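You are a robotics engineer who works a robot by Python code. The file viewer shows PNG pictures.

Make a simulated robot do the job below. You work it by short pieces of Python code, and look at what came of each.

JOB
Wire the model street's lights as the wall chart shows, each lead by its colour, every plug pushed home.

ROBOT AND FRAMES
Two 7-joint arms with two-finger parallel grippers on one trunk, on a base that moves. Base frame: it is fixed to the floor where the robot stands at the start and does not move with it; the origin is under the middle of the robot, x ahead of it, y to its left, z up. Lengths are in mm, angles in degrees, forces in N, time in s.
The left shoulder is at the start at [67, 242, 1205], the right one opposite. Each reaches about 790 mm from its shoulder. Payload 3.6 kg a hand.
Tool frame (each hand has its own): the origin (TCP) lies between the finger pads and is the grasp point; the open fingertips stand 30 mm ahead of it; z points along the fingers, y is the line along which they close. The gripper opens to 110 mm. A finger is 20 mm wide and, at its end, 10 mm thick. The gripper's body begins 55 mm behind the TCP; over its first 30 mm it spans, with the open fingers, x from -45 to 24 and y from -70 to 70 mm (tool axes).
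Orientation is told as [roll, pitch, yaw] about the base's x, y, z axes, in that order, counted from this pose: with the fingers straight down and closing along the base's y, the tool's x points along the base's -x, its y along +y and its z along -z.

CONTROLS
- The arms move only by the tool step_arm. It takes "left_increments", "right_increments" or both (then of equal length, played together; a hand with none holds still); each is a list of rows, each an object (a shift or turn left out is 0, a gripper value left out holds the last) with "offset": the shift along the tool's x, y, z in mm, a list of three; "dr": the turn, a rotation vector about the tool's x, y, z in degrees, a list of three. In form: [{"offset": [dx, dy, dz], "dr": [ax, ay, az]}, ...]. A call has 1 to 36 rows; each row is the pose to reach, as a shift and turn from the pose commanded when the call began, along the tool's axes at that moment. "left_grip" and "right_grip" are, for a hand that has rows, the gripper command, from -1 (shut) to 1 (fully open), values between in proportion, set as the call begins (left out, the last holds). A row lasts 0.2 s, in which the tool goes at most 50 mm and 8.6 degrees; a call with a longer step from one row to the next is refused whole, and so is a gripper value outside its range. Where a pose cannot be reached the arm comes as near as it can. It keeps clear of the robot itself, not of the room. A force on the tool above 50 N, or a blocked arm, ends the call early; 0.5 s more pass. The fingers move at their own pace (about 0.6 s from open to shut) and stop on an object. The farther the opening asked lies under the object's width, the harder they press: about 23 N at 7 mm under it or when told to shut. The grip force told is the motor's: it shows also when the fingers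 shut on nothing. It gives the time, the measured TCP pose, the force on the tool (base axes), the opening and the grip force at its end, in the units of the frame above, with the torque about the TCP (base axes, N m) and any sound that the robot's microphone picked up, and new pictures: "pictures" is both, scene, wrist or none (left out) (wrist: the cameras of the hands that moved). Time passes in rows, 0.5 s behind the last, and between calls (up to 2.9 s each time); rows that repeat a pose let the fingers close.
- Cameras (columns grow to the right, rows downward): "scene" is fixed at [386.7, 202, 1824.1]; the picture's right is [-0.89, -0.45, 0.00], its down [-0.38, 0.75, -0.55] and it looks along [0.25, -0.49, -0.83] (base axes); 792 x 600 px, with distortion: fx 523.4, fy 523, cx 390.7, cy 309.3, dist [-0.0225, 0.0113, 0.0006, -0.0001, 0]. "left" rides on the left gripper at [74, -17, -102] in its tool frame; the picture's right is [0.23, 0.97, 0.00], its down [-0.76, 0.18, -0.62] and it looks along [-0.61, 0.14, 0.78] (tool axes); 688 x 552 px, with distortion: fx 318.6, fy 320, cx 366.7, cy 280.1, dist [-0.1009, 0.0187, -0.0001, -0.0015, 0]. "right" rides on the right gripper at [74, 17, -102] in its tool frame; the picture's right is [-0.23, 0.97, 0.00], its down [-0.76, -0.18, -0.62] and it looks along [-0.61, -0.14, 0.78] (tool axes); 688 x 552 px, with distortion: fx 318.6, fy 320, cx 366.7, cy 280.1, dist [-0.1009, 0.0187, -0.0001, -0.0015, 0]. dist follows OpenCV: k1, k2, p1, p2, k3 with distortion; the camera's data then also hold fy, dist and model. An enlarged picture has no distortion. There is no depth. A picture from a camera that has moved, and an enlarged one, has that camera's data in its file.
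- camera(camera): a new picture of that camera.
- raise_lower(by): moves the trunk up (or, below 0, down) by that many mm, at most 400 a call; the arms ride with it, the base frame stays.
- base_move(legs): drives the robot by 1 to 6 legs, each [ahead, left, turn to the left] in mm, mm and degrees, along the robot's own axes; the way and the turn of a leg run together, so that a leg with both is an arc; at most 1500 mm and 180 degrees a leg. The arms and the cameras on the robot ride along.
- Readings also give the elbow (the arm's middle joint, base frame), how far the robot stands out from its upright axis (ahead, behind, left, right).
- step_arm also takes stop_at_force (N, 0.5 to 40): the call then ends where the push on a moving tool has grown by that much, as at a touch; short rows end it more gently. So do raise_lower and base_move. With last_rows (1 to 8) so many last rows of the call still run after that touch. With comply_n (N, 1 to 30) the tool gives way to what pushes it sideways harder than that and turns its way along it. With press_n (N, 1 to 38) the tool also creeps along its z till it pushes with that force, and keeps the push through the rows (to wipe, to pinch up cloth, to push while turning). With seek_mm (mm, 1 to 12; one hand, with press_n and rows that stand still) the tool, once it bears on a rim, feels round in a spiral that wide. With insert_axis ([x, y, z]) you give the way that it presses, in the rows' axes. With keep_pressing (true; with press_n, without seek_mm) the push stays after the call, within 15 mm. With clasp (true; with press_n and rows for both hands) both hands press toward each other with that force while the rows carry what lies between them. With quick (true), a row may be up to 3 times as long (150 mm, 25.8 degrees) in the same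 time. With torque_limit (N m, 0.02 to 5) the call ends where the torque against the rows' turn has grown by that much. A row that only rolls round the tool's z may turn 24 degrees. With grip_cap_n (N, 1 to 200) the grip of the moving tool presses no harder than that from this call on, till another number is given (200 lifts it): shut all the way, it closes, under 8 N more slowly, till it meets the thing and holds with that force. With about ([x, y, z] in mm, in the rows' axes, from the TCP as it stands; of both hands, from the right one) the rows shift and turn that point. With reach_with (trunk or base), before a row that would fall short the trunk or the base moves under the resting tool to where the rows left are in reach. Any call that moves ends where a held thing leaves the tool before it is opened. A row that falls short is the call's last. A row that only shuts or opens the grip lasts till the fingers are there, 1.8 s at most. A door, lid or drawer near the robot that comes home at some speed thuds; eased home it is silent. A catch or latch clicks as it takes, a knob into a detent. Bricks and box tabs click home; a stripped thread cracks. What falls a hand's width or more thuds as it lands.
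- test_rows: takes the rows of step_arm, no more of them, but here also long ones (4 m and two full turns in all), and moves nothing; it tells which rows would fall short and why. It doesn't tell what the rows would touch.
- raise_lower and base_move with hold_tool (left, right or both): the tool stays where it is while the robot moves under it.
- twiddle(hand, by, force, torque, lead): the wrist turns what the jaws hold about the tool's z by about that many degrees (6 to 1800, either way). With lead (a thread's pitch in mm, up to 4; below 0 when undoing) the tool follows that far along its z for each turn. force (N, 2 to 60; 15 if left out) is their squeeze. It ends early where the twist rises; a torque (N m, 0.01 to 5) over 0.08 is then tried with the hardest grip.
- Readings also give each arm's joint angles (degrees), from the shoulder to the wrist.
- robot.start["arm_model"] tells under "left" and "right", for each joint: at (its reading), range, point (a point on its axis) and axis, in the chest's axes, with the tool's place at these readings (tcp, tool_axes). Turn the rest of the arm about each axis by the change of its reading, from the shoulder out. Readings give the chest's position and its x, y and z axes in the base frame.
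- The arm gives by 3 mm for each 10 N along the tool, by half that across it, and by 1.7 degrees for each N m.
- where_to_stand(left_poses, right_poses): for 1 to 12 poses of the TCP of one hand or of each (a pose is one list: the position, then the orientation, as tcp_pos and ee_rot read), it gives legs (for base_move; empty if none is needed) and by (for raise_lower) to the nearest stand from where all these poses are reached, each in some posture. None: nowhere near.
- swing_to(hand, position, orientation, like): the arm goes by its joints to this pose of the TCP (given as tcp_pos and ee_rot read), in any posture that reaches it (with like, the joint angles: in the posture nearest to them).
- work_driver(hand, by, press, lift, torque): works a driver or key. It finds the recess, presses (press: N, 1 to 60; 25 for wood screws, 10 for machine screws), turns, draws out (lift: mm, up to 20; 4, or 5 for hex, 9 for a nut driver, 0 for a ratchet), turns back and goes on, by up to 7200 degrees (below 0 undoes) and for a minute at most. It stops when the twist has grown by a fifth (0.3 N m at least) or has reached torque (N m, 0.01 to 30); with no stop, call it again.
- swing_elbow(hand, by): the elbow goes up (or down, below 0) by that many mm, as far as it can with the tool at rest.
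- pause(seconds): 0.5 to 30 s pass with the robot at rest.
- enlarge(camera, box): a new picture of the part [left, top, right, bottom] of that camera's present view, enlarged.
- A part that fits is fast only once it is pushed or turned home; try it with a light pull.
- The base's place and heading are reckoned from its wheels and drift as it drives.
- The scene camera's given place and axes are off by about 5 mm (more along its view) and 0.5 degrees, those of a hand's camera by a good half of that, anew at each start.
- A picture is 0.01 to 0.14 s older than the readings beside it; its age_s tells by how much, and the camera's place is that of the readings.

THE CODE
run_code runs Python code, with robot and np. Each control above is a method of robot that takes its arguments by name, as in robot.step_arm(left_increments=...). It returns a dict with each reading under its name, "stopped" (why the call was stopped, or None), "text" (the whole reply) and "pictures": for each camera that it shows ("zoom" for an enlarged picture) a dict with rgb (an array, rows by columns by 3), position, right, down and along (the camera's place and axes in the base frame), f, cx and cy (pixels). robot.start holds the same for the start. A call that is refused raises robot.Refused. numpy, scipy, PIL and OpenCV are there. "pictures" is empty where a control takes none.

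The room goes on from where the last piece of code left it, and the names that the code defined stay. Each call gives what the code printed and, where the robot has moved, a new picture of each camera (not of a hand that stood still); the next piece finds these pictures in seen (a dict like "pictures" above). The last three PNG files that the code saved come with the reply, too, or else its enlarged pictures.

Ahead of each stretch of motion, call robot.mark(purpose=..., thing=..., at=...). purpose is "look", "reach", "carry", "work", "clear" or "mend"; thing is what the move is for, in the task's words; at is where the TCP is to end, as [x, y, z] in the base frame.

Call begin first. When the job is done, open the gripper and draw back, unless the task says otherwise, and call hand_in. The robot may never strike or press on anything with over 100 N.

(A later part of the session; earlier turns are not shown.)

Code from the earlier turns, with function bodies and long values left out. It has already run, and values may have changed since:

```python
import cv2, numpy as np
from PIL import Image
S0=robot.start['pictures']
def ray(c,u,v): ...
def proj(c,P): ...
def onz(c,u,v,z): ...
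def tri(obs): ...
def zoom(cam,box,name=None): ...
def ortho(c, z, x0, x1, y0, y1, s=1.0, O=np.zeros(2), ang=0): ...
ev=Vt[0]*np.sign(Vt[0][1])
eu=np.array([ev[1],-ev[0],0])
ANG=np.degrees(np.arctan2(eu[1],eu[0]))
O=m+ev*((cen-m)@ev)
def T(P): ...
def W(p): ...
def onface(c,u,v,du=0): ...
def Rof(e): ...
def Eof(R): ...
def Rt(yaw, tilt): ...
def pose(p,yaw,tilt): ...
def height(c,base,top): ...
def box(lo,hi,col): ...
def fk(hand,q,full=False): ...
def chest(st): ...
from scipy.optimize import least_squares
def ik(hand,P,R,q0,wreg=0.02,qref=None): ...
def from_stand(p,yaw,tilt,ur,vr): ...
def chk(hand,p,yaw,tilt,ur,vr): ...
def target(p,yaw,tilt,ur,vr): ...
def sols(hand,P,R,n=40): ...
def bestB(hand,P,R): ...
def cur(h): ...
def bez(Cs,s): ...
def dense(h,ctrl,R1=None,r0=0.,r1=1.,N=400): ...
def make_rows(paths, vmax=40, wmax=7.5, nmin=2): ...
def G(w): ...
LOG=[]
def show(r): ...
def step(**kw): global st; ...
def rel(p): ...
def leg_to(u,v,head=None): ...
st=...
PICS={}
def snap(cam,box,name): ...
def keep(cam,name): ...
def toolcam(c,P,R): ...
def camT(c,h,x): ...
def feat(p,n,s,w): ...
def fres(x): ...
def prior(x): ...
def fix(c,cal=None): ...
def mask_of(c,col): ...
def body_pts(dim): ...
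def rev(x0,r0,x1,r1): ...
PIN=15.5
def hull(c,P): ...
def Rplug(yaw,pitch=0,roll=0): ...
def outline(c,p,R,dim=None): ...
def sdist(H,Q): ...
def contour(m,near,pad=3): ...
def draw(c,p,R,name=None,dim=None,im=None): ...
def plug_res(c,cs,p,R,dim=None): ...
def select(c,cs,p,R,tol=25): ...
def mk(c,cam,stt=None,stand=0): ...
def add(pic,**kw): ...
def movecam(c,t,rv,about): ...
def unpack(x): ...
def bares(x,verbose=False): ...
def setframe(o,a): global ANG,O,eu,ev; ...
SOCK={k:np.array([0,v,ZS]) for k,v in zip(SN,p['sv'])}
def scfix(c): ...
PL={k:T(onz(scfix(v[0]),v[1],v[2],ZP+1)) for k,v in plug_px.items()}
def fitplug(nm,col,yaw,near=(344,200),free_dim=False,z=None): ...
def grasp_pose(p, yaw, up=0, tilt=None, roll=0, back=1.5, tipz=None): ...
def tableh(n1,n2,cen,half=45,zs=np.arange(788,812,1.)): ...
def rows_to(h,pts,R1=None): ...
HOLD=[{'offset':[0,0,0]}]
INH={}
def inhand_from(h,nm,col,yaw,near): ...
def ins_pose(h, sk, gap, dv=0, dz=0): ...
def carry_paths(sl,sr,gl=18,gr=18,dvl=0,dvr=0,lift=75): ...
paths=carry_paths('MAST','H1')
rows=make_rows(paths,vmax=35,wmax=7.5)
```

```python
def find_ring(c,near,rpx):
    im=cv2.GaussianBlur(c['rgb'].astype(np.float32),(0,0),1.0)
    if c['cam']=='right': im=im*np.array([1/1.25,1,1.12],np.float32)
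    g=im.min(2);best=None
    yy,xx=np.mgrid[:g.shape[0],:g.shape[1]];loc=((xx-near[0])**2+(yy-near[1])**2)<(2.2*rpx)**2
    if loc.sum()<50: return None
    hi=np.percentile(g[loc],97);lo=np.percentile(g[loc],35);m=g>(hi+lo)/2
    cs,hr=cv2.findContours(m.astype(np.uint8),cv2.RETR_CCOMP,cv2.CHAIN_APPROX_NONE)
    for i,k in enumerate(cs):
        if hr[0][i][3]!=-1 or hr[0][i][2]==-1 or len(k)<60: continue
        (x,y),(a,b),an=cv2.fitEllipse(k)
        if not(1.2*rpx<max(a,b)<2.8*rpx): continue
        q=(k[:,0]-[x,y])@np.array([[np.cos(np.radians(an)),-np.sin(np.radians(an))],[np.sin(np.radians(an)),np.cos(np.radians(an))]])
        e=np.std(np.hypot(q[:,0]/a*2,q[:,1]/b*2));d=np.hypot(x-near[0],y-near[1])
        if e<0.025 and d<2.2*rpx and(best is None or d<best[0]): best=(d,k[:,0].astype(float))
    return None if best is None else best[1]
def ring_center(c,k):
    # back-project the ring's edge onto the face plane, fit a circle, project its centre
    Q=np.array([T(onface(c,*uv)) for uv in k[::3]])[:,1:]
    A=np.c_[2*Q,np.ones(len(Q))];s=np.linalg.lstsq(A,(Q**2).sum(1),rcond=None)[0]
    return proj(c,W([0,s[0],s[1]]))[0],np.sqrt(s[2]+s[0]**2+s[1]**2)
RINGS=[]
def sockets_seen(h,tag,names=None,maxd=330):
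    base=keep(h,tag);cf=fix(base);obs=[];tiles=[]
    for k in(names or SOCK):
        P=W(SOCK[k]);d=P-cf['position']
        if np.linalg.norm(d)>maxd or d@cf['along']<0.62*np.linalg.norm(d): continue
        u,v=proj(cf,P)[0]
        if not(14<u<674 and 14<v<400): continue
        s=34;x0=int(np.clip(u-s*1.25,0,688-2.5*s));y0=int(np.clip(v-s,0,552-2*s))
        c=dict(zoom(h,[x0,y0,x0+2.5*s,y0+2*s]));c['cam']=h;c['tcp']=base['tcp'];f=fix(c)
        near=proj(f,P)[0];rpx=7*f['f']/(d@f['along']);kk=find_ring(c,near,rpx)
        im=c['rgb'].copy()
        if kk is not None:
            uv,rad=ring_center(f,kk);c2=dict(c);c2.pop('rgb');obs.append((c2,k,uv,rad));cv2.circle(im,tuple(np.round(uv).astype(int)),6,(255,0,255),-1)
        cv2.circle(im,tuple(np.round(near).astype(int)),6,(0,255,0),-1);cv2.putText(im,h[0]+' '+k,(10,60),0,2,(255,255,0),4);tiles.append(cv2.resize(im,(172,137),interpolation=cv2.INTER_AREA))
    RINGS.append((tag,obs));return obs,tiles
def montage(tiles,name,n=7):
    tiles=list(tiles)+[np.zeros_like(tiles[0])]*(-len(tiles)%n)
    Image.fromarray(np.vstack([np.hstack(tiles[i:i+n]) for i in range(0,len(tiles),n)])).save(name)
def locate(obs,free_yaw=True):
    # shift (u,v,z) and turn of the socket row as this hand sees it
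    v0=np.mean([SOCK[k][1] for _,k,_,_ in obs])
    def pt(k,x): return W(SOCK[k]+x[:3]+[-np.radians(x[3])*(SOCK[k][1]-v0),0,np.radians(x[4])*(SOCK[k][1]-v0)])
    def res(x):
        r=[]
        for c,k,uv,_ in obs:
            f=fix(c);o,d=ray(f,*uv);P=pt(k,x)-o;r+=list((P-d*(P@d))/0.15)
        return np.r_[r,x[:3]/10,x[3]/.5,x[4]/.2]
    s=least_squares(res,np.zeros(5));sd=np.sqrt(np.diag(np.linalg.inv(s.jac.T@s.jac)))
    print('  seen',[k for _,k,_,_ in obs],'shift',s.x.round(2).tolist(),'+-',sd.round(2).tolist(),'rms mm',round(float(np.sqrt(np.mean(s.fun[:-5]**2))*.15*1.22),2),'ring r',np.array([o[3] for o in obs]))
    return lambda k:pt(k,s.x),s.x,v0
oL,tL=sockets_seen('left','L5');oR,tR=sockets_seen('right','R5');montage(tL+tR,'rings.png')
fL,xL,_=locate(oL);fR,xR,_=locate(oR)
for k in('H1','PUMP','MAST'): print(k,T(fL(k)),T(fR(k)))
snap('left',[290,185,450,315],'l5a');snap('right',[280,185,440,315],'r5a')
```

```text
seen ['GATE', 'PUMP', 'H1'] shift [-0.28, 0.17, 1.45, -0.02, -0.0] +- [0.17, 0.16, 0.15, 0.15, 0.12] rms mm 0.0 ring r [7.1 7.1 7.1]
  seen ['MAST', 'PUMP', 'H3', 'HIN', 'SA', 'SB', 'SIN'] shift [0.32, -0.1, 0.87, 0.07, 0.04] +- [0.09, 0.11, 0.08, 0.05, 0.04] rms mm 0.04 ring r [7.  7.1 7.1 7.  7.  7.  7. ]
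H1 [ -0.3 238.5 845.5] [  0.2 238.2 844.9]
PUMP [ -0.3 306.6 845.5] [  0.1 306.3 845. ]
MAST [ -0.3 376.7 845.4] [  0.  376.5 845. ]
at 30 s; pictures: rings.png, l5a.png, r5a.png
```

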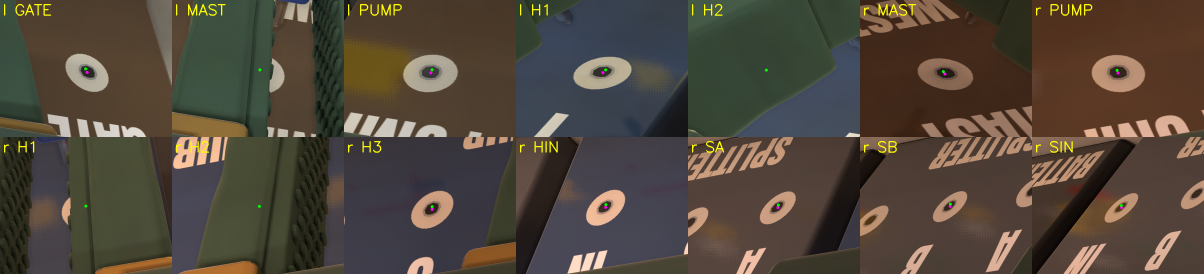

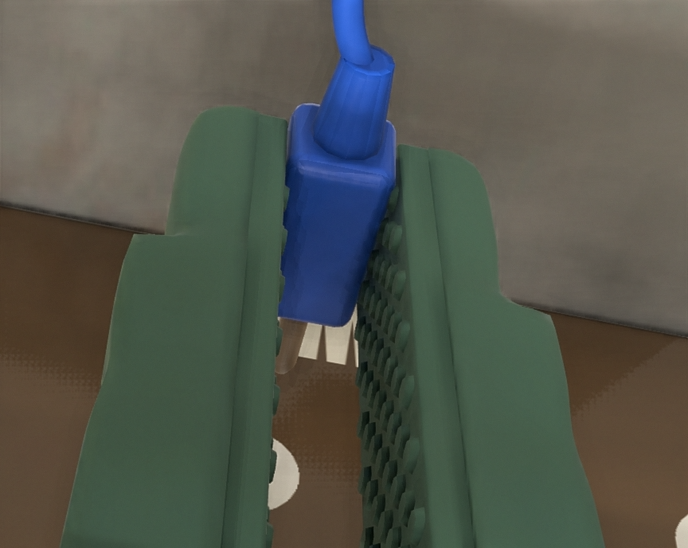

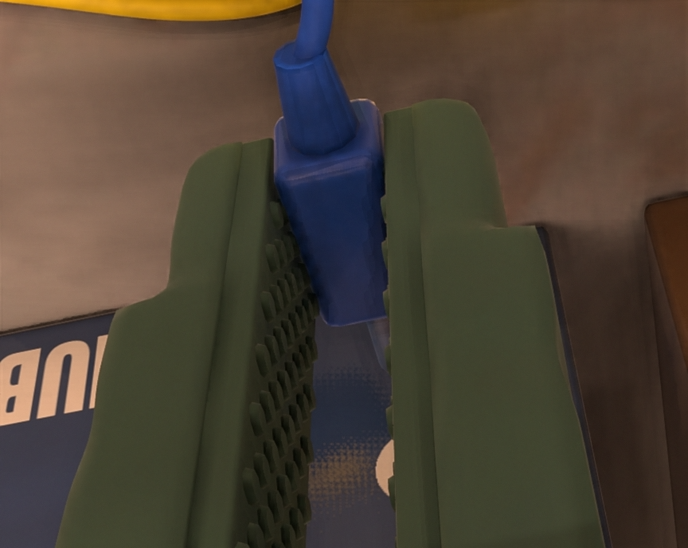

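```python
np.set_printoptions(precision=2)
for n,c in PICS.items():
    if c['cam']!='scene':
        t=toolcam(c,*c['tcp']);print(n,t['position'],np.round(t['along']*100,2),np.round(t['right']*100,2))
for s in LOG[-2:]:
    print(s['time_s'],s['right_tcp_pos'],s['left_tcp_pos'])
r=robot.camera(camera='right');print(r.keys(),r['text'])
for h in('left','right'):
    t=toolcam(S0[h],np.array(robot.start[h+'_tcp_pos']),Rof(robot.start[h+'_ee_rot']));print(h,t['position'],t['along']*100,t['right']*100)
np.set_printoptions(precision=1)
```

```text
L1 [  73.    -19.79 -101.2 ] [-60.74  14.09  78.18] [22.62 97.41  0.02]
R1 [  72.69   19.26 -104.51] [-60.71 -14.28  78.17] [-22.85  97.36   0.03]
l1a [  73.    -19.79 -101.2 ] [-60.74  14.09  78.18] [22.62 97.41  0.02]
r1a [  72.69   19.26 -104.51] [-60.71 -14.28  78.17] [-22.85  97.36   0.03]
r1b [  72.69   19.26 -104.51] [-60.71 -14.28  78.17] [-22.85  97.36   0.03]
l1b [  73.    -19.79 -101.2 ] [-60.74  14.09  78.18] [22.62 97.41  0.02]
r1c [  72.69   19.26 -104.51] [-60.71 -14.28  78.17] [-22.85  97.36   0.03]
r1d [  72.69   19.26 -104.51] [-60.71 -14.28  78.17] [-22.85  97.36   0.03]
l1c [  73.    -19.79 -101.2 ] [-60.74  14.09  78.18] [22.62 97.41  0.02]
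l1d [  73.    -19.79 -101.2 ] [-60.74  14.09  78.18] [22.62 97.41  0.02]
zr [  70.42   16.9  -100.82] [-60.53 -13.98  78.37] [-22.49  97.44   0.01]
zl [  72.2  -16.8 -102.3] [-60.57  14.23  78.28] [22.76 97.38 -0.09]
L2 [  72.54  -18.77 -100.14] [-60.58  14.04  78.31] [22.75 97.38  0.14]
R2 [  73.65   17.96 -100.31] [-60.88 -14.36  78.02] [-22.81  97.37   0.12]
l2a [  72.54  -18.77 -100.14] [-60.58  14.04  78.31] [22.75 97.38  0.14]
r2a [  73.65   17.96 -100.31] [-60.88 -14.36  78.02] [-22.81  97.37   0.12]
r2b [  73.65   17.96 -100.31] [-60.88 -14.36  78.02] [-22.81  97.37   0.12]
r2c [  73.65   17.96 -100.31] [-60.88 -14.36  78.02] [-22.81  97.37   0.12]
l3a [  73.12  -18.31 -101.54] [-60.73  14.3   78.15] [22.83 97.36 -0.07]
L3 [  73.12  -18.31 -101.54] [-60.73  14.3   78.15] [22.83 97.36 -0.07]
r3a [  74.95   18.54 -101.28] [-60.61 -14.14  78.27] [-22.72  97.38  -0.01]
R3 [  74.95   18.54 -101.28] [-60.61 -14.14  78.27] [-22.72  97.38  -0.01]
l4a [  73.14  -18.21 -101.54] [-60.73  14.29  78.16] [22.83 97.36 -0.07]
r4a [  74.55   17.66 -102.32] [-60.55 -14.28  78.3 ] [-22.71  97.39   0.19]
L5 [  72.49  -16.67 -100.39] [-60.74  14.24  78.15] [22.87 97.36  0.03]
R5 [  72.96   16.46 -101.53] [-60.58 -14.32  78.27] [-22.68  97.4    0.27]
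l5a [  72.49  -16.67 -100.39] [-60.74  14.24  78.15] [22.87 97.36  0.03]
r5a [  72.96   16.46 -101.53] [-60.58 -14.32  78.27] [-22.68  97.4    0.27]
26.1 [667.2, -321.8, 832.0] [752.6, 59.4, 832.2]
29.8 [793.6, -191.5, 871.5] [824.9, -56.7, 870.3]
dict_keys(['stopped', 'text', 'taken', 'pictures']) taken
left [  72.2  -16.8 -102.3] [-60.57  14.23  78.28] [22.76 97.38 -0.09]
right [  70.42   16.9  -100.82] [-60.53 -13.98  78.37] [-22.49  97.44   0.01]
at 30 s; pictures: none, as the robot has not moved
```

```python
def relshift(n1,n2,box):
    out=[]
    for n in(n1,n2):
        c=fix(PICS[n]);g=ortho(c,800,*box,2,O[:2],ANG).astype(np.float32);g=np.log(g+8).sum(2)
        g=cv2.GaussianBlur(g,(0,0),1.5)-cv2.GaussianBlur(g,(0,0),8);out.append(g.astype(np.float32))
    s,resp=cv2.phaseCorrelate(out[0],out[1],cv2.createHanningWindow(out[0].shape[::-1],cv2.CV_32F))
    return np.array([-s[1]/2,-s[0]/2]),round(resp,2),out
def camdiff(n):
    c=PICS[n];d=np.array(c['position'])-fix(c)['position'];return np.array([d@eu,d@ev,d[2]])
def predicted(n1,n2,pt):
    o=[]
    for n in(n1,n2):
        d=camdiff(n);c=T(fix(PICS[n])['position']);o.append(-(d[:2]+d[2]*(np.array(pt)-c[:2])/(c[2]-800)))
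    return o[1]-o[0]
for n1,n2,box in[('L1','L2',(-250,-190,410,490)),('L2','L3',(-250,-190,410,490)),('L1','L2',(-330,-260,440,520)),('L2','L3',(-330,-260,440,520)),('R1','R2',(-110,-50,60,140)),('R2','R3',(-110,-50,60,140)),('R1','R2',(-270,-180,60,140)),('R2','R3',(-270,-180,60,140))]:
    s,rp,_=relshift(n1,n2,box);print(n1,n2,'seen',s,rp,'if picture pose were true',predicted(n1,n2,[(box[0]+box[1])/2,(box[2]+box[3])/2]))
for n,k,uv in[('r1b','SA',(350,364)),('r2c','SA',(545.5,146)),('r1b','SB',(311,471)),('r2c','SB',(413.5,321)),('l1c','GATE',(213,194))]:
    c=fix(PICS[n]);c2=dict(c);c2['position']=PICS[n]['position'];print(n,k,T(onface(c,*uv)),T(onface(c2,*uv)))
for o in oL+oR:
    c=fix(o[0]);c2=dict(c);c2['position']=o[0]['position'];print(o[0]['cam'],o[1],T(onface(c,*o[2])),T(onface(c2,*o[2])))
```

```text
L1 L2 seen [ 0.7 -0.8] 1.05 if picture pose were true [0.2 0.4]
L2 L3 seen [0.5 0.9] 1.06 if picture pose were true [0.9 0.3]
L1 L2 seen [ 0.5 -0.6] 0.99 if picture pose were true [-0.6  0.7]
L2 L3 seen [0.8 0.7] 0.62 if picture pose were true [1.3 0.2]
R1 R2 seen [ 1.8 -0.4] 0.54 if picture pose were true [ 2.7 -2.6]
R2 R3 seen [ 0.7 -1.1] 0.32 if picture pose were true [-0.7 -1.2]
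R1 R2 seen [-0.5 -0.4] 0.26 if picture pose were true [-1.4 -2.6]
R2 R3 seen [-0.4 -0.2] 0.44 if picture pose were true [-0.6 -1.2]
r1b SA [ -0.   66.  843.7] [  0.   64.1 843.9]
r2c SA [  0.   66.7 846.5] [  0.   63.8 841.4]
r1b SB [  0.   25.8 843.7] [  0.   23.9 844. ]
r2c SB [ -0.   26.8 846.3] [ -0.   23.5 841.2]
l1c GATE [ -0.  446.8 843.9] [  0.  449.  844.1]
left GATE [ -0.  447.1 845.2] [  0.  444.8 844.9]
left PUMP [ -0.  306.5 845.2] [ -0.  308.4 844.9]
left H1 [ -0.  238.3 845.2] [ -0.  242.2 844.9]
right MAST [ -0.  376.4 845. ] [  0.  371.8 844.1]
right PUMP [  0.  306.3 845.1] [  0.  302.7 844.1]
right H3 [  0.  162.1 845.2] [ -0.  160.7 844.2]
right HIN [  0.  124.3 845.2] [ -0.  123.5 844.2]
right SA [ -0.   66.4 845.2] [  0.   66.4 844.2]
right SB [ -0.   26.6 845.2] [ -0.   27.2 844.2]
right SIN [  0.  -13.3 845.1] [ -0.  -12.1 844.2]
at 30 s; pictures: none, as the robot has not moved
```

```python
for k in SOCK: SOCK[k][2]=845.
ZS=845.;ZP=806.;ZTAB=800.
SK={'left':fL('MAST'),'right':fR('H1')}
INH['right']=(np.array([0.,0,26.5]),10.1)
def at_gap(h,gap,S=None):
    q,t=INH[h];R=Rof([0,-t,ANG]);S=SK[h] if S is None else S
    return S-eu*(gap+PIN+12)-R@q,R
def gap_of(h):
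    P,R=cur(h);q,t=INH[h];ax=R@np.array([-np.cos(np.radians(t)),0,np.sin(np.radians(t))]);d=P+R@q+ax*(12+PIN)-SK[h]
    return np.array([-d@eu,d@ev,d[2]])
print(gap_of('left'),gap_of('right'))
gaps=[13,8,4,2]+list(np.arange(0.5,-17.1,-1.5))
Rg=at_gap('left',0)[1]
robot.mark(purpose='work',thing='blue plug into WEST MAST',at=[float(x) for x in at_gap('left',-PIN)[0]])
step(left_increments=rows_to('left',[at_gap('left',g)[0] for g in gaps],Rg),stop_at_force=8)
print(gap_of('left'),st['left_ft_torque'])
snap('left',[290,185,450,315],'l6a');snap('right',[520,110,688,310],'r6a')
```

```text
[18.8  0.4 -1.8] [20.2  0.5 -0.5]
t 33.4 stopped: stopped in row 15 (left hand): the force on the tool changed by as much as was asked; the commanded pose now lies on the row's line, as far along as the tool got
l [-20.1 375.8 872.4] [-0.3 -9.   0.1] F [-0.4  1.5 -1. ] w 11.0 g 23.1 q [ 132.   29. -111.   89. -105.   90. -150.]
r [-51.7 238.7 871.9] [ -0.1 -10.2  -0.1] F [-0.  -0.7 -0.2] w 10.8 g 22.8 q [ 128.    7. -102.   81. -110.   96. -136.]
left joints allow a turn about the tool's z of: [20.0, -350.0] | stopped in row 15 (left hand): the force on the tool changed by as much as was asked; the commanded pose now lies on the row's line, as far along as the tool got
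[-11.6  -1.   -0.2] [0.05, 0.02, -0.02]
at 33 s; pictures: scene, left, l6a.png, r6a.png
```

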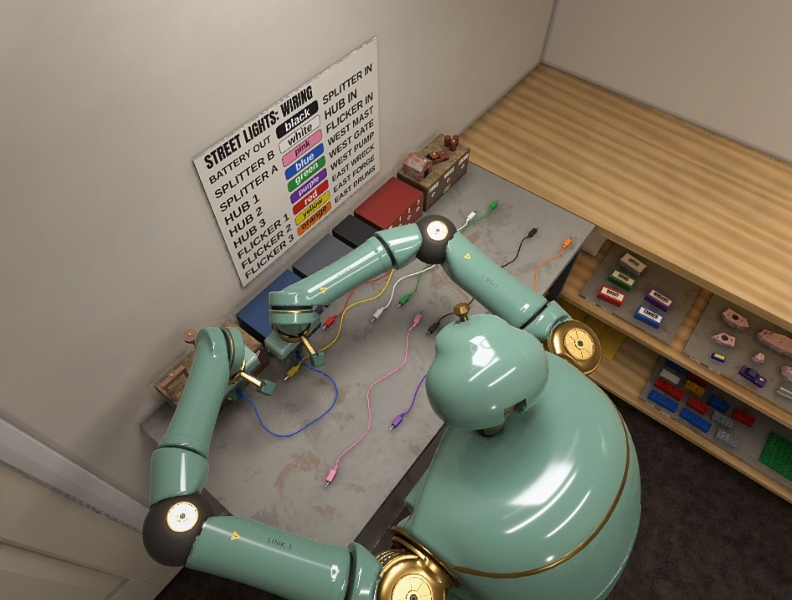

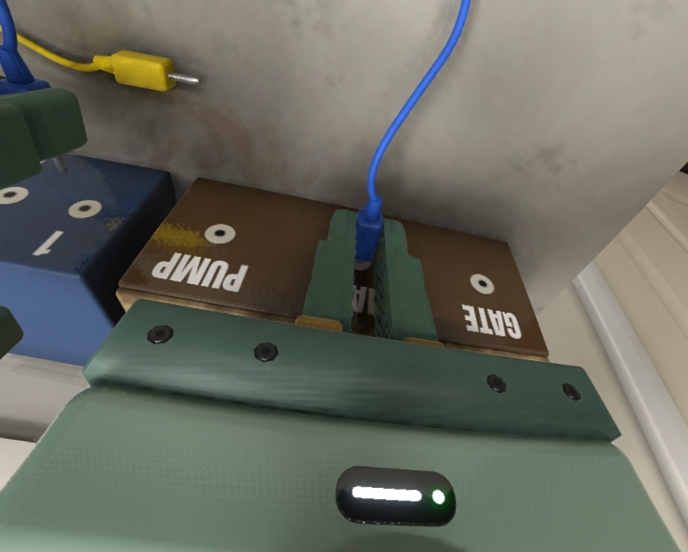

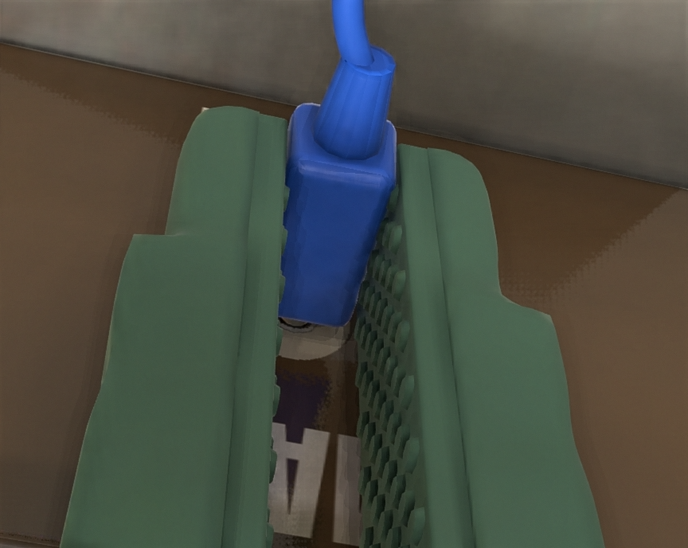

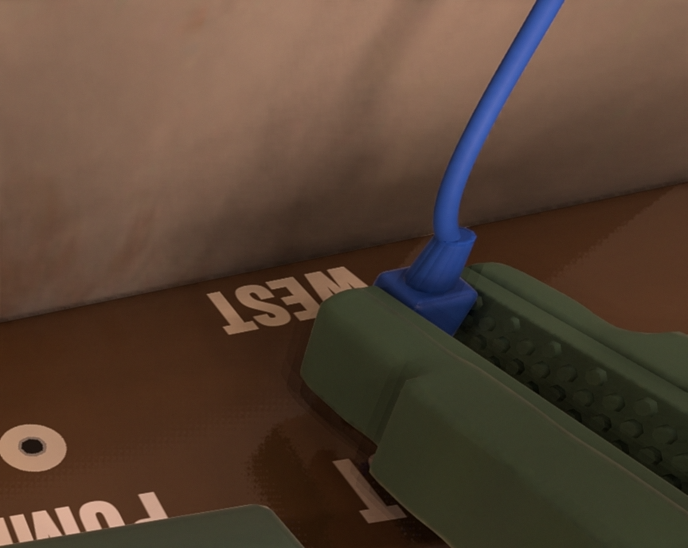

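```python
def regap(h,sk,tag):
    o,t=sockets_seen(h,tag);f,x,_=locate(o);SK[h]=f(sk);g=gap_of(h);print('  gap',h,sk,g);return g,t
regap('left','MAST','L6')
def axis(h): return [float(x) for x in cur(h)[1].T@eu]
step(left_increments=HOLD*5,press_n=16,insert_axis=axis('left'))
g,t=regap('left','MAST','L7')
snap('left',[290,185,450,315],'l7a');snap('right',[520,110,688,310],'r7a')
```

```text
seen ['GATE', 'PUMP', 'H1'] shift [1.38, -0.89, 0.35, 0.1, -0.04] +- [0.15, 0.16, 0.15, 0.12, 0.12] rms mm 0.01 ring r [7.  7.  7.1]
  gap left MAST [-10.1   0.1   0.9]
t 34.6 stopped: None
l [-17.7 376.9 872.2] [ 0.3 -8.8  0.1] F [-8.1  1.8 -0.7] w 11.0 g 23.4 q [ 132.   28. -111.   88. -105.   91. -151.]
r [-52.  238.4 873.4] [ -0.1 -10.2  -0.1] F [ 0.7 -0.1  0.5] w 10.8 g 23.0 q [ 128.    7. -102.   81. -110.   96. -136.]
left joints allow a turn about the tool's z of: [20.0, -350.0] | heard: snap
  seen ['GATE', 'PUMP', 'H1'] shift [0.48, 0.54, -0.05, -0.04, 0.05] +- [0.14, 0.16, 0.15, 0.12, 0.12] rms mm 0.02 ring r [7.  7.1 7.1]
  gap left MAST [-13.2   0.    0.9]
at 35 s; pictures: scene, left, l7a.png, r7a.png
```

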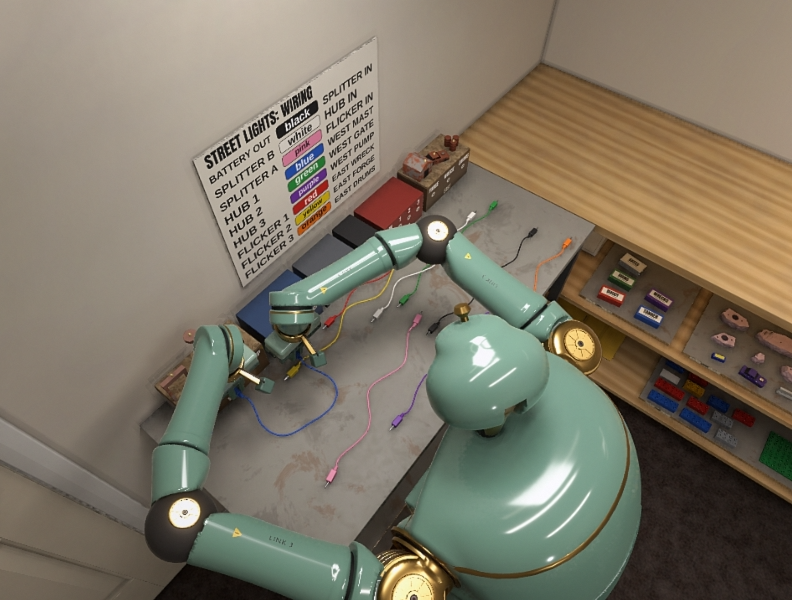

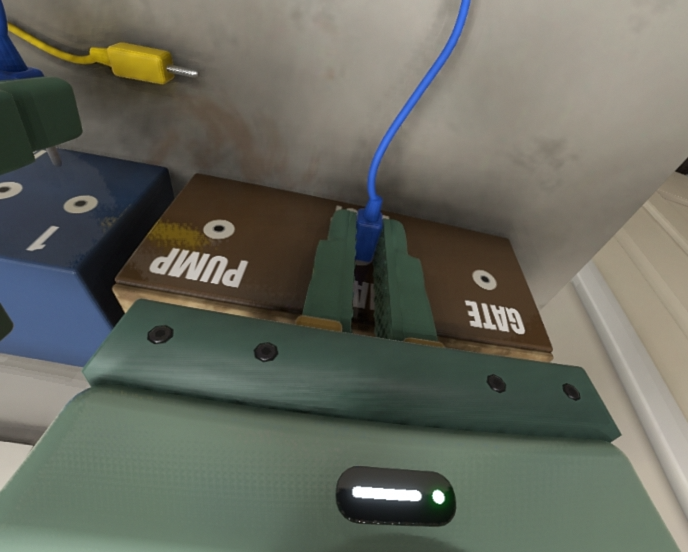

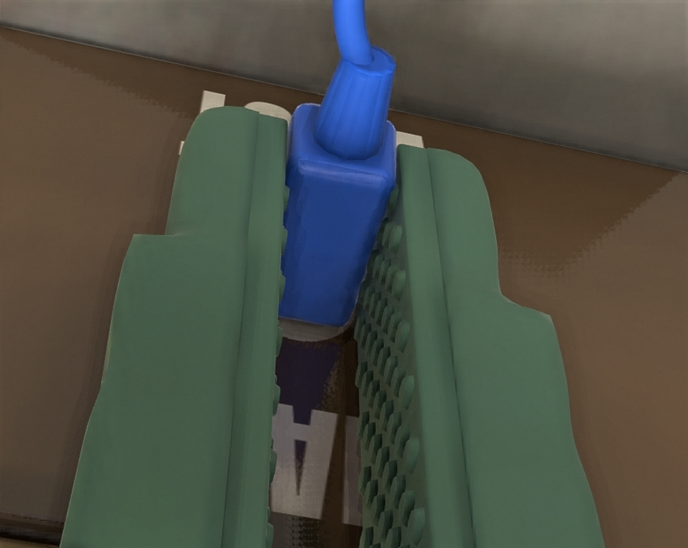

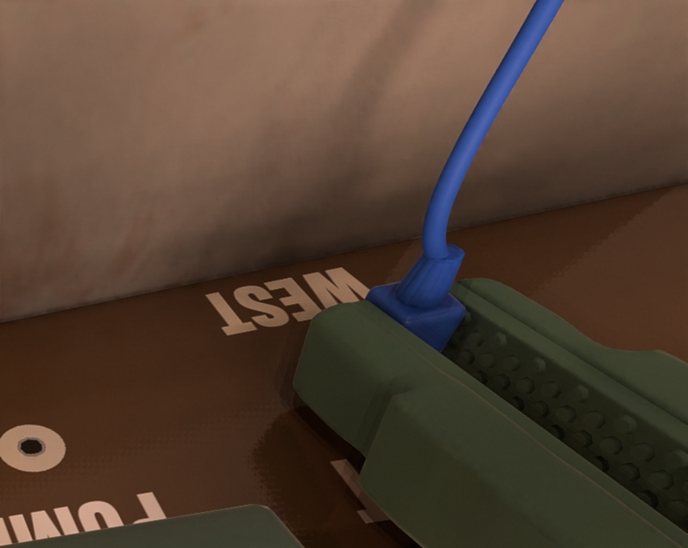

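```python
def along_rows(h,ds): a=np.array(axis(h));return [{'offset':[float(x) for x in a*d]} for d in ds]
step(left_increments=along_rows('left',[-.6,-1.2,-1.8,-2.4,-3.0]),stop_at_force=3.5)
g,t=regap('left','MAST','L8')
snap('left',[290,185,450,315],'l8a')
```

```text
t 35.9 stopped: None
l [-17.3 377.  872. ] [ 0.1 -9.2  0.1] F [-2.5  3.  -0.8] w 11.0 g 23.5 q [ 132.   28. -111.   88. -105.   90. -150.]
r [-51.4 238.2 873.1] [ -0.1 -10.2  -0.1] F [ 0.2 -0.2 -0.2] w 10.8 g 23.5 q [ 128.    7. -102.   81. -110.   96. -136.]
left joints allow a turn about the tool's z of: [20.0, -350.0]
  seen ['GATE', 'PUMP', 'H1'] shift [0.36, 0.45, 0.14, -0.04, -0.09] +- [0.14, 0.16, 0.15, 0.12, 0.12] rms mm 0.02 ring r [7.  7.1 7.1]
  gap left MAST [-13.9   0.1   0.9]
at 36 s; pictures: scene, l8a.png
```

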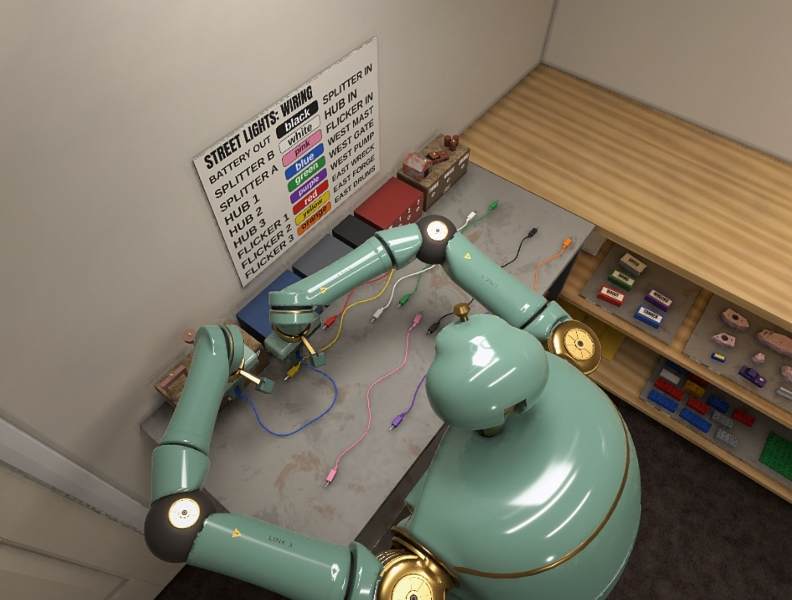

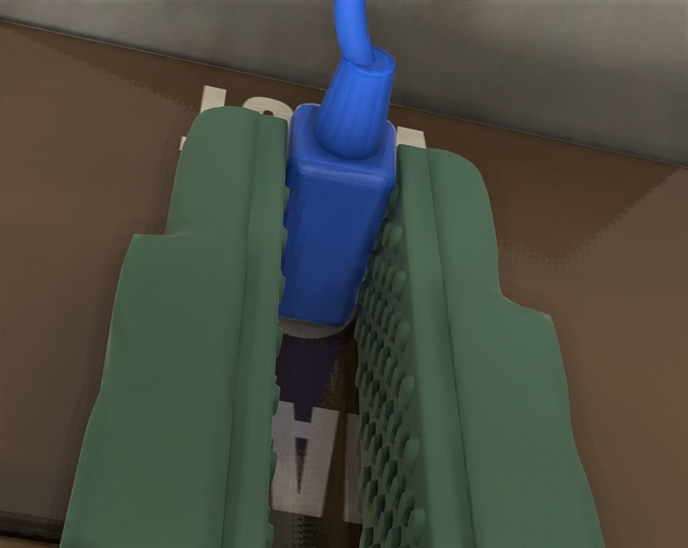

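```python
g,t=regap('right','H1','R8')
def insert(hands,dz=-0.6,guard=8):
    g0=max(gap_of(h)[0] for h in hands)
    gaps=[g for g in(g0-4,g0-9,g0-14,g0-19,g0-24) if g>4]+[2.5,.5,-1.5,-4,-6.5,-8.5,-10.5,-12]
    kw={h+'_increments':rows_to(h,[at_gap(h,min(g,gap_of(h)[0]))[0]+[0,0,-dz] for g in gaps],at_gap(h,0)[1]) for h in hands}
    step(**kw,stop_at_force=guard)
    for h in hands: print('  gap',h,gap_of(h))
robot.mark(purpose='work',thing='blue plug into HUB 1',at=[float(x) for x in at_gap('right',-14)[0]])
insert(['right'])
g,t=regap('right','H1','R9')
if g[0]<-7:
    step(right_increments=HOLD*6,press_n=16,insert_axis=axis('right'))
    g,t=regap('right','H1','R10')
snap('right',[280,185,440,315],'r10a')
```

```text
seen ['PUMP', 'H3', 'HIN', 'SA', 'SB', 'SIN'] shift [0.8, -0.75, 0.95, 0.01, -0.05] +- [0.12, 0.11, 0.1, 0.06, 0.05] rms mm 0.05 ring r [7.1 7.  7.  7.  7.  7. ]
  gap right H1 [20.   0.5  1.2]
t 38.4 stopped: None
l [-17.3 377.  872. ] [ 0.1 -9.3  0. ] F [-1.3 -0.3 -2.2] w 11.0 g 22.5 q [ 132.   28. -111.   88. -105.   90. -151.]
r [-23.1 237.6 869.9] [-0.1 -9.6  0.1] F [-4.9 -1.2 -2.8] w 10.8 g 23.1 q [ 127.    4. -104.   72. -109.   96. -143.]
right joints allow a turn about the tool's z of: [330.0, -30.0]
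  gap right [-8.   0.  -2.3]
  seen ['PUMP', 'H3', 'HIN', 'SA', 'SB', 'SIN'] shift [0.27, -0.87, -0.74, 0.17, -0.0] +- [0.1, 0.12, 0.1, 0.06, 0.06] rms mm 0.05 ring r [7.1 7.1 7.  7.  7.  7. ]
  gap right H1 [-8.9  0.2 -0.7]
t 39.8 stopped: None
l [-17.3 377.1 872. ] [ 0.1 -9.3  0. ] F [ 0.2 -0.3 -3.7] w 11.0 g 22.8 q [ 132.   28. -111.   88. -105.   90. -151.]
r [-16.1 237.4 871.1] [ 0.  -9.3  0. ] F [-12.2  -0.8  -3. ] w 10.8 g 22.6 q [ 126.    4. -104.   69. -108.   96. -145.]
right joints allow a turn about the tool's z of: [340.0, -30.0] | heard: snap
  seen ['PUMP', 'H3', 'HIN', 'SA', 'SB'] shift [0.9, -0.98, 0.11, 0.02, 0.05] +- [0.11, 0.12, 0.12, 0.07, 0.07] rms mm 0.04 ring r [7.1 7.  7.  7.  7. ]
  gap right H1 [-14.8   0.1  -0.6]
at 40 s; pictures: scene, right, r10a.png
```

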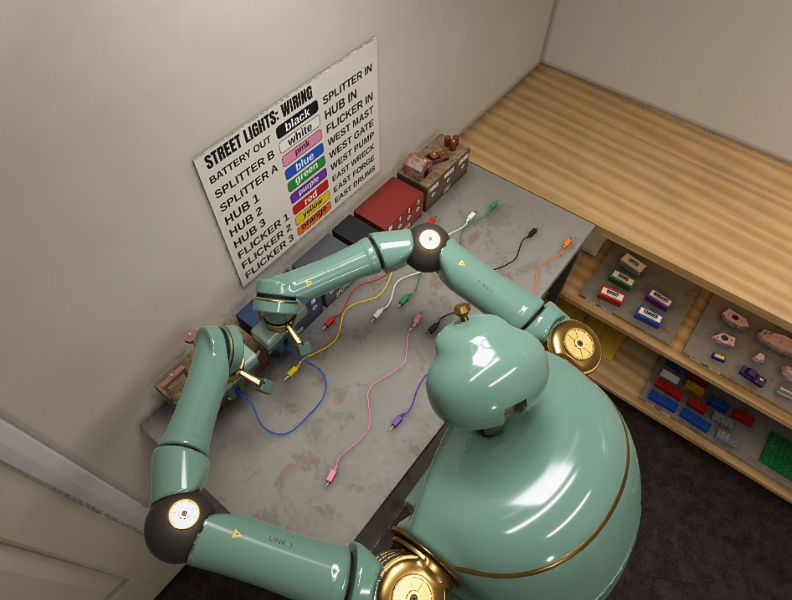

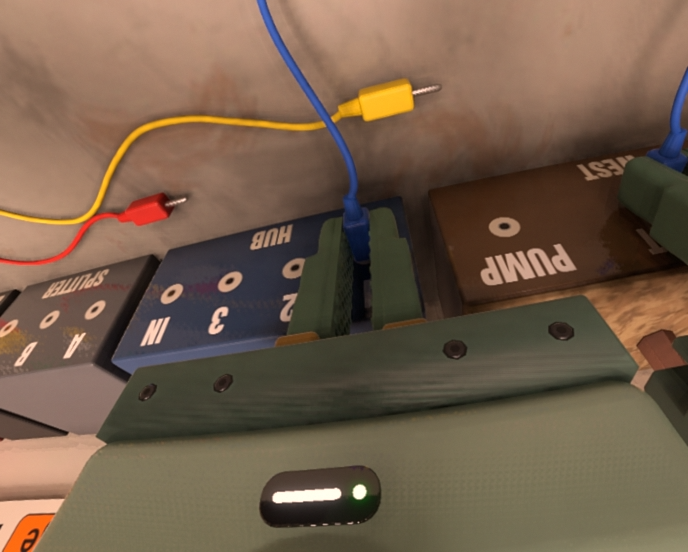

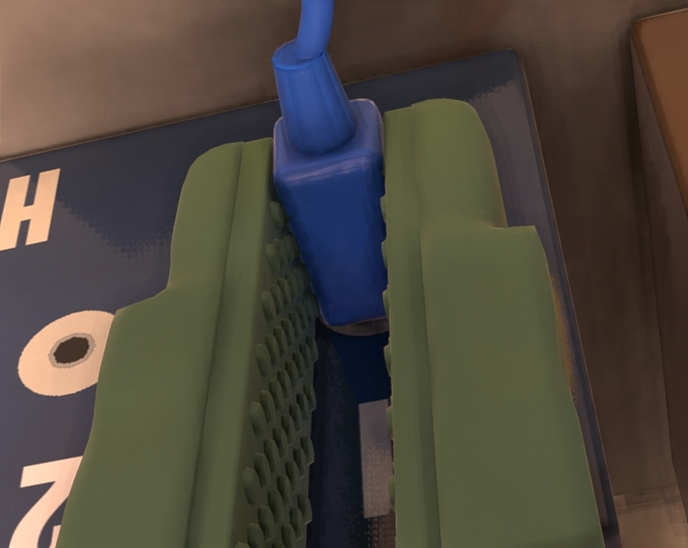

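```python
step(left_increments=along_rows('left',[0,-.4,-.8,-1.2,-1.6,-2]),right_increments=along_rows('right',[-2,-3.5,-4.5,-5.1,-5.7,-6.3]),stop_at_force=3.5)
g,t=regap('right','H1','R11');g,t=regap('left','MAST','L11')
```

```text
t 41.4 stopped: stopped in row 5 (right hand): the force on the tool changed by as much as was asked; the commanded pose now lies on the row's line, as far along as the tool got
l [-17.4 377.1 871.9] [ 0.  -9.4 -0.1] F [ 0.9 -1.1  1. ] w 11.0 g 23.1 q [ 132.   28. -111.   89. -105.   90. -150.]
r [-16.5 237.2 870.8] [ -0.1 -10.    0.1] F [-0.2  2.7 -2.6] w 10.8 g 22.8 q [ 126.    4. -104.   71. -109.   95. -143.]
left joints allow a turn about the tool's z of: [20.0, -350.0] | right joints allow a turn about the tool's z of: [340.0, -30.0] | stopped in row 5 (right hand): the force on the tool changed by as much as was asked; the commanded pose now lies on the row's line, as far along as the tool got
  seen ['PUMP', 'H3', 'HIN', 'SA', 'SB'] shift [0.9, -1.15, 0.56, 0.07, -0.16] +- [0.11, 0.12, 0.12, 0.07, 0.07] rms mm 0.05 ring r [7.1 7.  7.  7.  6.9]
  gap right H1 [-14.9   0.1  -0.6]
  seen ['GATE', 'PUMP'] shift [0.42, 0.33, 0.01, -0.05, 0.01] +- [0.2, 0.18, 0.22, 0.2, 0.19] rms mm 0.0 ring r [7.  7.1]
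  gap left MAST [-13.8   0.1   0.9]
at 41 s; pictures: scene, 222_zoom.png, 223_zoom.png, 224_zoom.png
```

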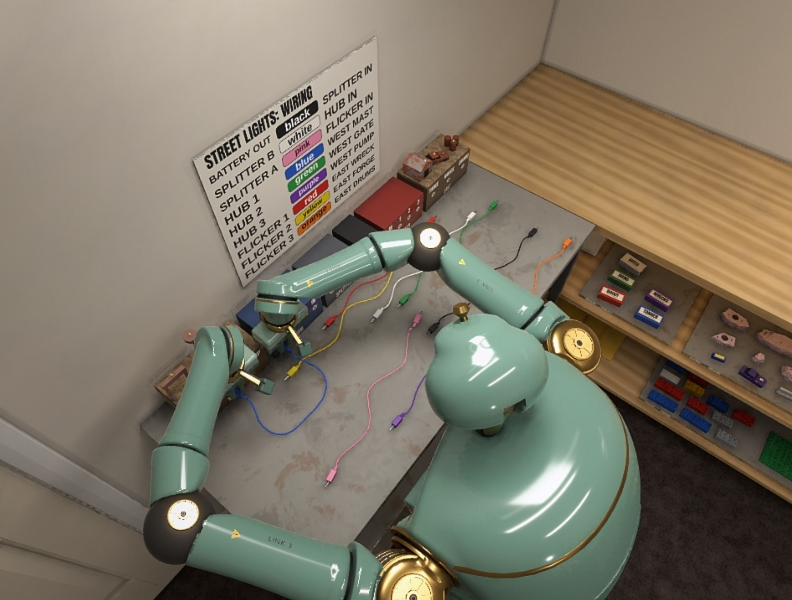

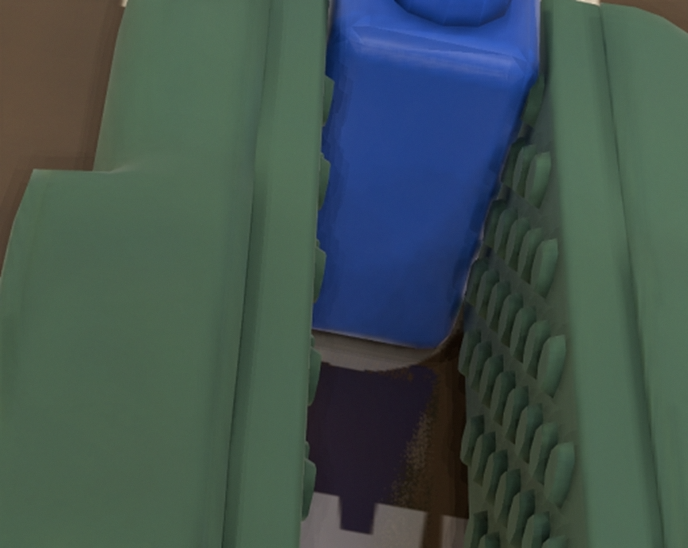

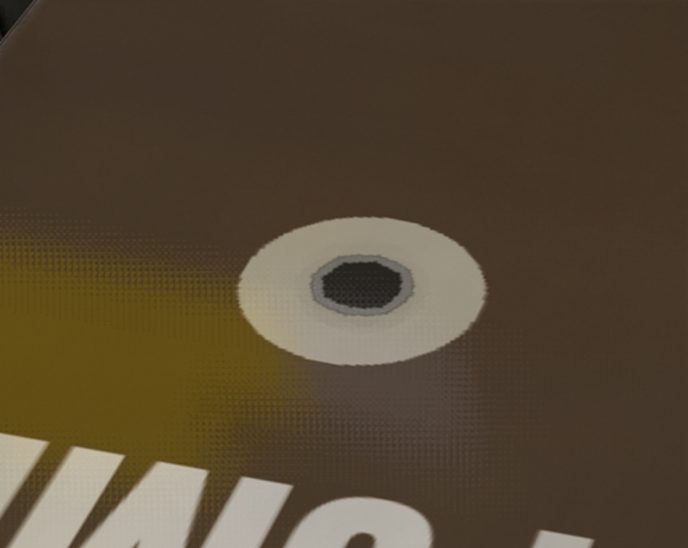

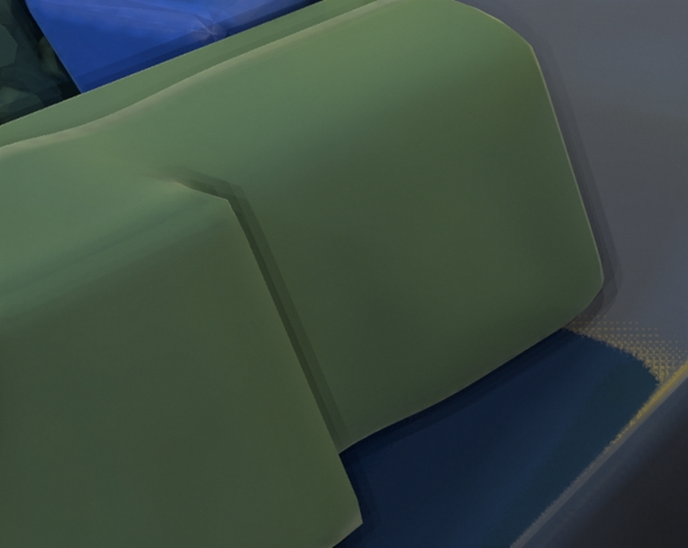

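```python
step(left_increments=along_rows('left',[-.7,-1.4,-2.0,-2.6]),stop_at_force=3.)
g,t=regap('left','MAST','L12');montage(t,'rings.png')
def lead_yaws(col):
    d=PL[col+'L']-PL[col+'R'];y=np.degrees(np.arctan2(d[1],d[0]));return y,y-180
BACK=3.
def pre_pose(col,side,up=26,**kw):
    y=lead_yaws(col)[0 if side=='L' else 1];return grasp_pose(W(PL[col+side]),ANG+y,up=up,back=BACK,**kw)
def leave_path(h,P1,R1,r0=.25,r1=.95,top=45):
    P0,R0_=cur(h)
    return dense(h,[P0-R0_[:,2]*55,P0-eu*70+[0,0,70],P1+[0,0,top+25],P1-R1[:,2]*top,P1],R1,r0,r1)
def with_hold(rows): return {k:HOLD+v for k,v in rows.items()}
paths={h:leave_path(h,*pre_pose('purple',s)) for h,s in(('left','L'),('right','R'))}
rows=make_rows(paths);print(PL['purpleL'],PL['purpleR'],len(rows['left_increments']),robot.test_rows(**rows)['text'])
```

```text
t 42.8 stopped: stopped in row 4 (left hand): the force on the tool changed by as much as was asked; the commanded pose now lies on the row's line, as far along as the tool got
l [-17.5 377.  871.8] [ 0.1 -9.7  0. ] F [ 1.2 -1.1  0. ] w 11.0 g 23.0 q [ 132.   29. -111.   89. -106.   90. -150.]
r [-16.6 237.3 870.7] [ -0.1 -10.2   0. ] F [ 1.3 -0.   1.3] w 10.8 g 23.3 q [ 126.    4. -104.   71. -109.   95. -143.]
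left joints allow a turn about the tool's z of: [20.0, -350.0] | stopped in row 4 (left hand): the force on the tool changed by as much as was asked; the commanded pose now lies on the row's line, as far along as the tool got
  seen ['GATE', 'PUMP'] shift [0.46, 0.42, 0.07, -0.0, 0.0] +- [0.21, 0.18, 0.22, 0.2, 0.19] rms mm 0.0 ring r [7.  7.1]
  gap left MAST [-13.8   0.1   0.9]
[-303.5  210.   805.5] [-307.1 -192.4  805.5] 18 every row is in reach
at 43 s; pictures: scene, rings.png
```

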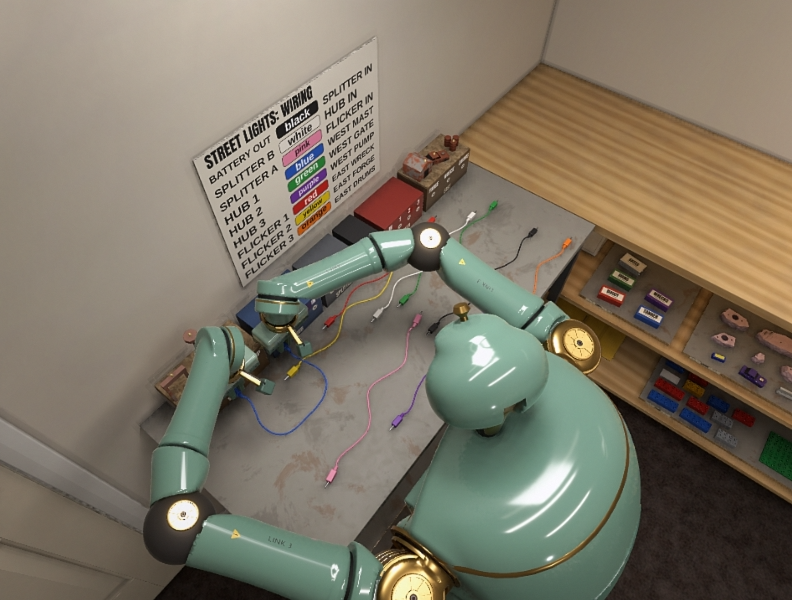

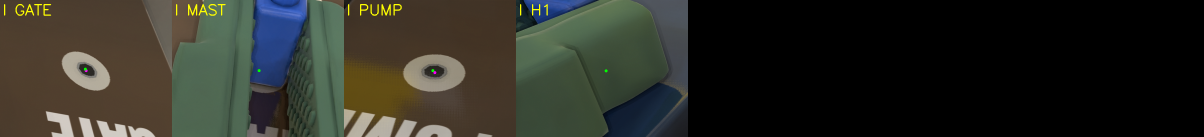

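```python
def release(hands,thing,up=42,back=22,w=26):
    paths={}
    for h in hands:
        P0,R_=cur(h);paths[h]=dense(h,[P0-R_[:,2]*up*.7,P0+[0,0,up]-eu*back])
    robot.mark(purpose='clear',thing=thing,at=[float(x) for x in paths[hands[0]][0][-1]])
    step(**with_hold(make_rows(paths,vmax=25)),**{h+'_grip':G(w) for h in hands})
release(['left','right'],'blue lead')
def look_at(h,P,half=45,name=None):
    u,v=proj(fix(keep(h,'tmp')),P)[0];x0=int(np.clip(u-half*1.25,0,688-2.5*half));y0=int(np.clip(v-half,0,552-2*half))
    c=dict(zoom(h,[x0,y0,x0+2.5*half,y0+2*half]));c['cam']=h;c['tcp']=cur(h)
    if name: PICS[name]=c
    return c
a=look_at('left',W(SOCK['H1']-[12,0,0]));b=look_at('right',W(SOCK['MAST']-[12,0,0]))
Image.fromarray(np.hstack([a['rgb'],b['rgb']])).save('seat.png')
```

```text
t 44.7 stopped: None
l [-40.6 376.3 913.5] [ 0.1 -9.7  0. ] F [ 0.1  0.1 -0.1] w 25.7 g 0.1 q [ 138.   30. -110.   93. -104.   94. -150.]
r [-39.2 238.2 913.2] [ -0.1 -10.1   0. ] F [-0.4 -0.1  0.2] w 26.1 g 0.0 q [ 132.    6. -102.   76. -107.   99. -142.]
left joints allow a turn about the tool's z of: [20.0, -350.0] | right joints allow a turn about the tool's z of: [340.0, -30.0]
at 45 s; pictures: scene, right, left, seat.png
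```

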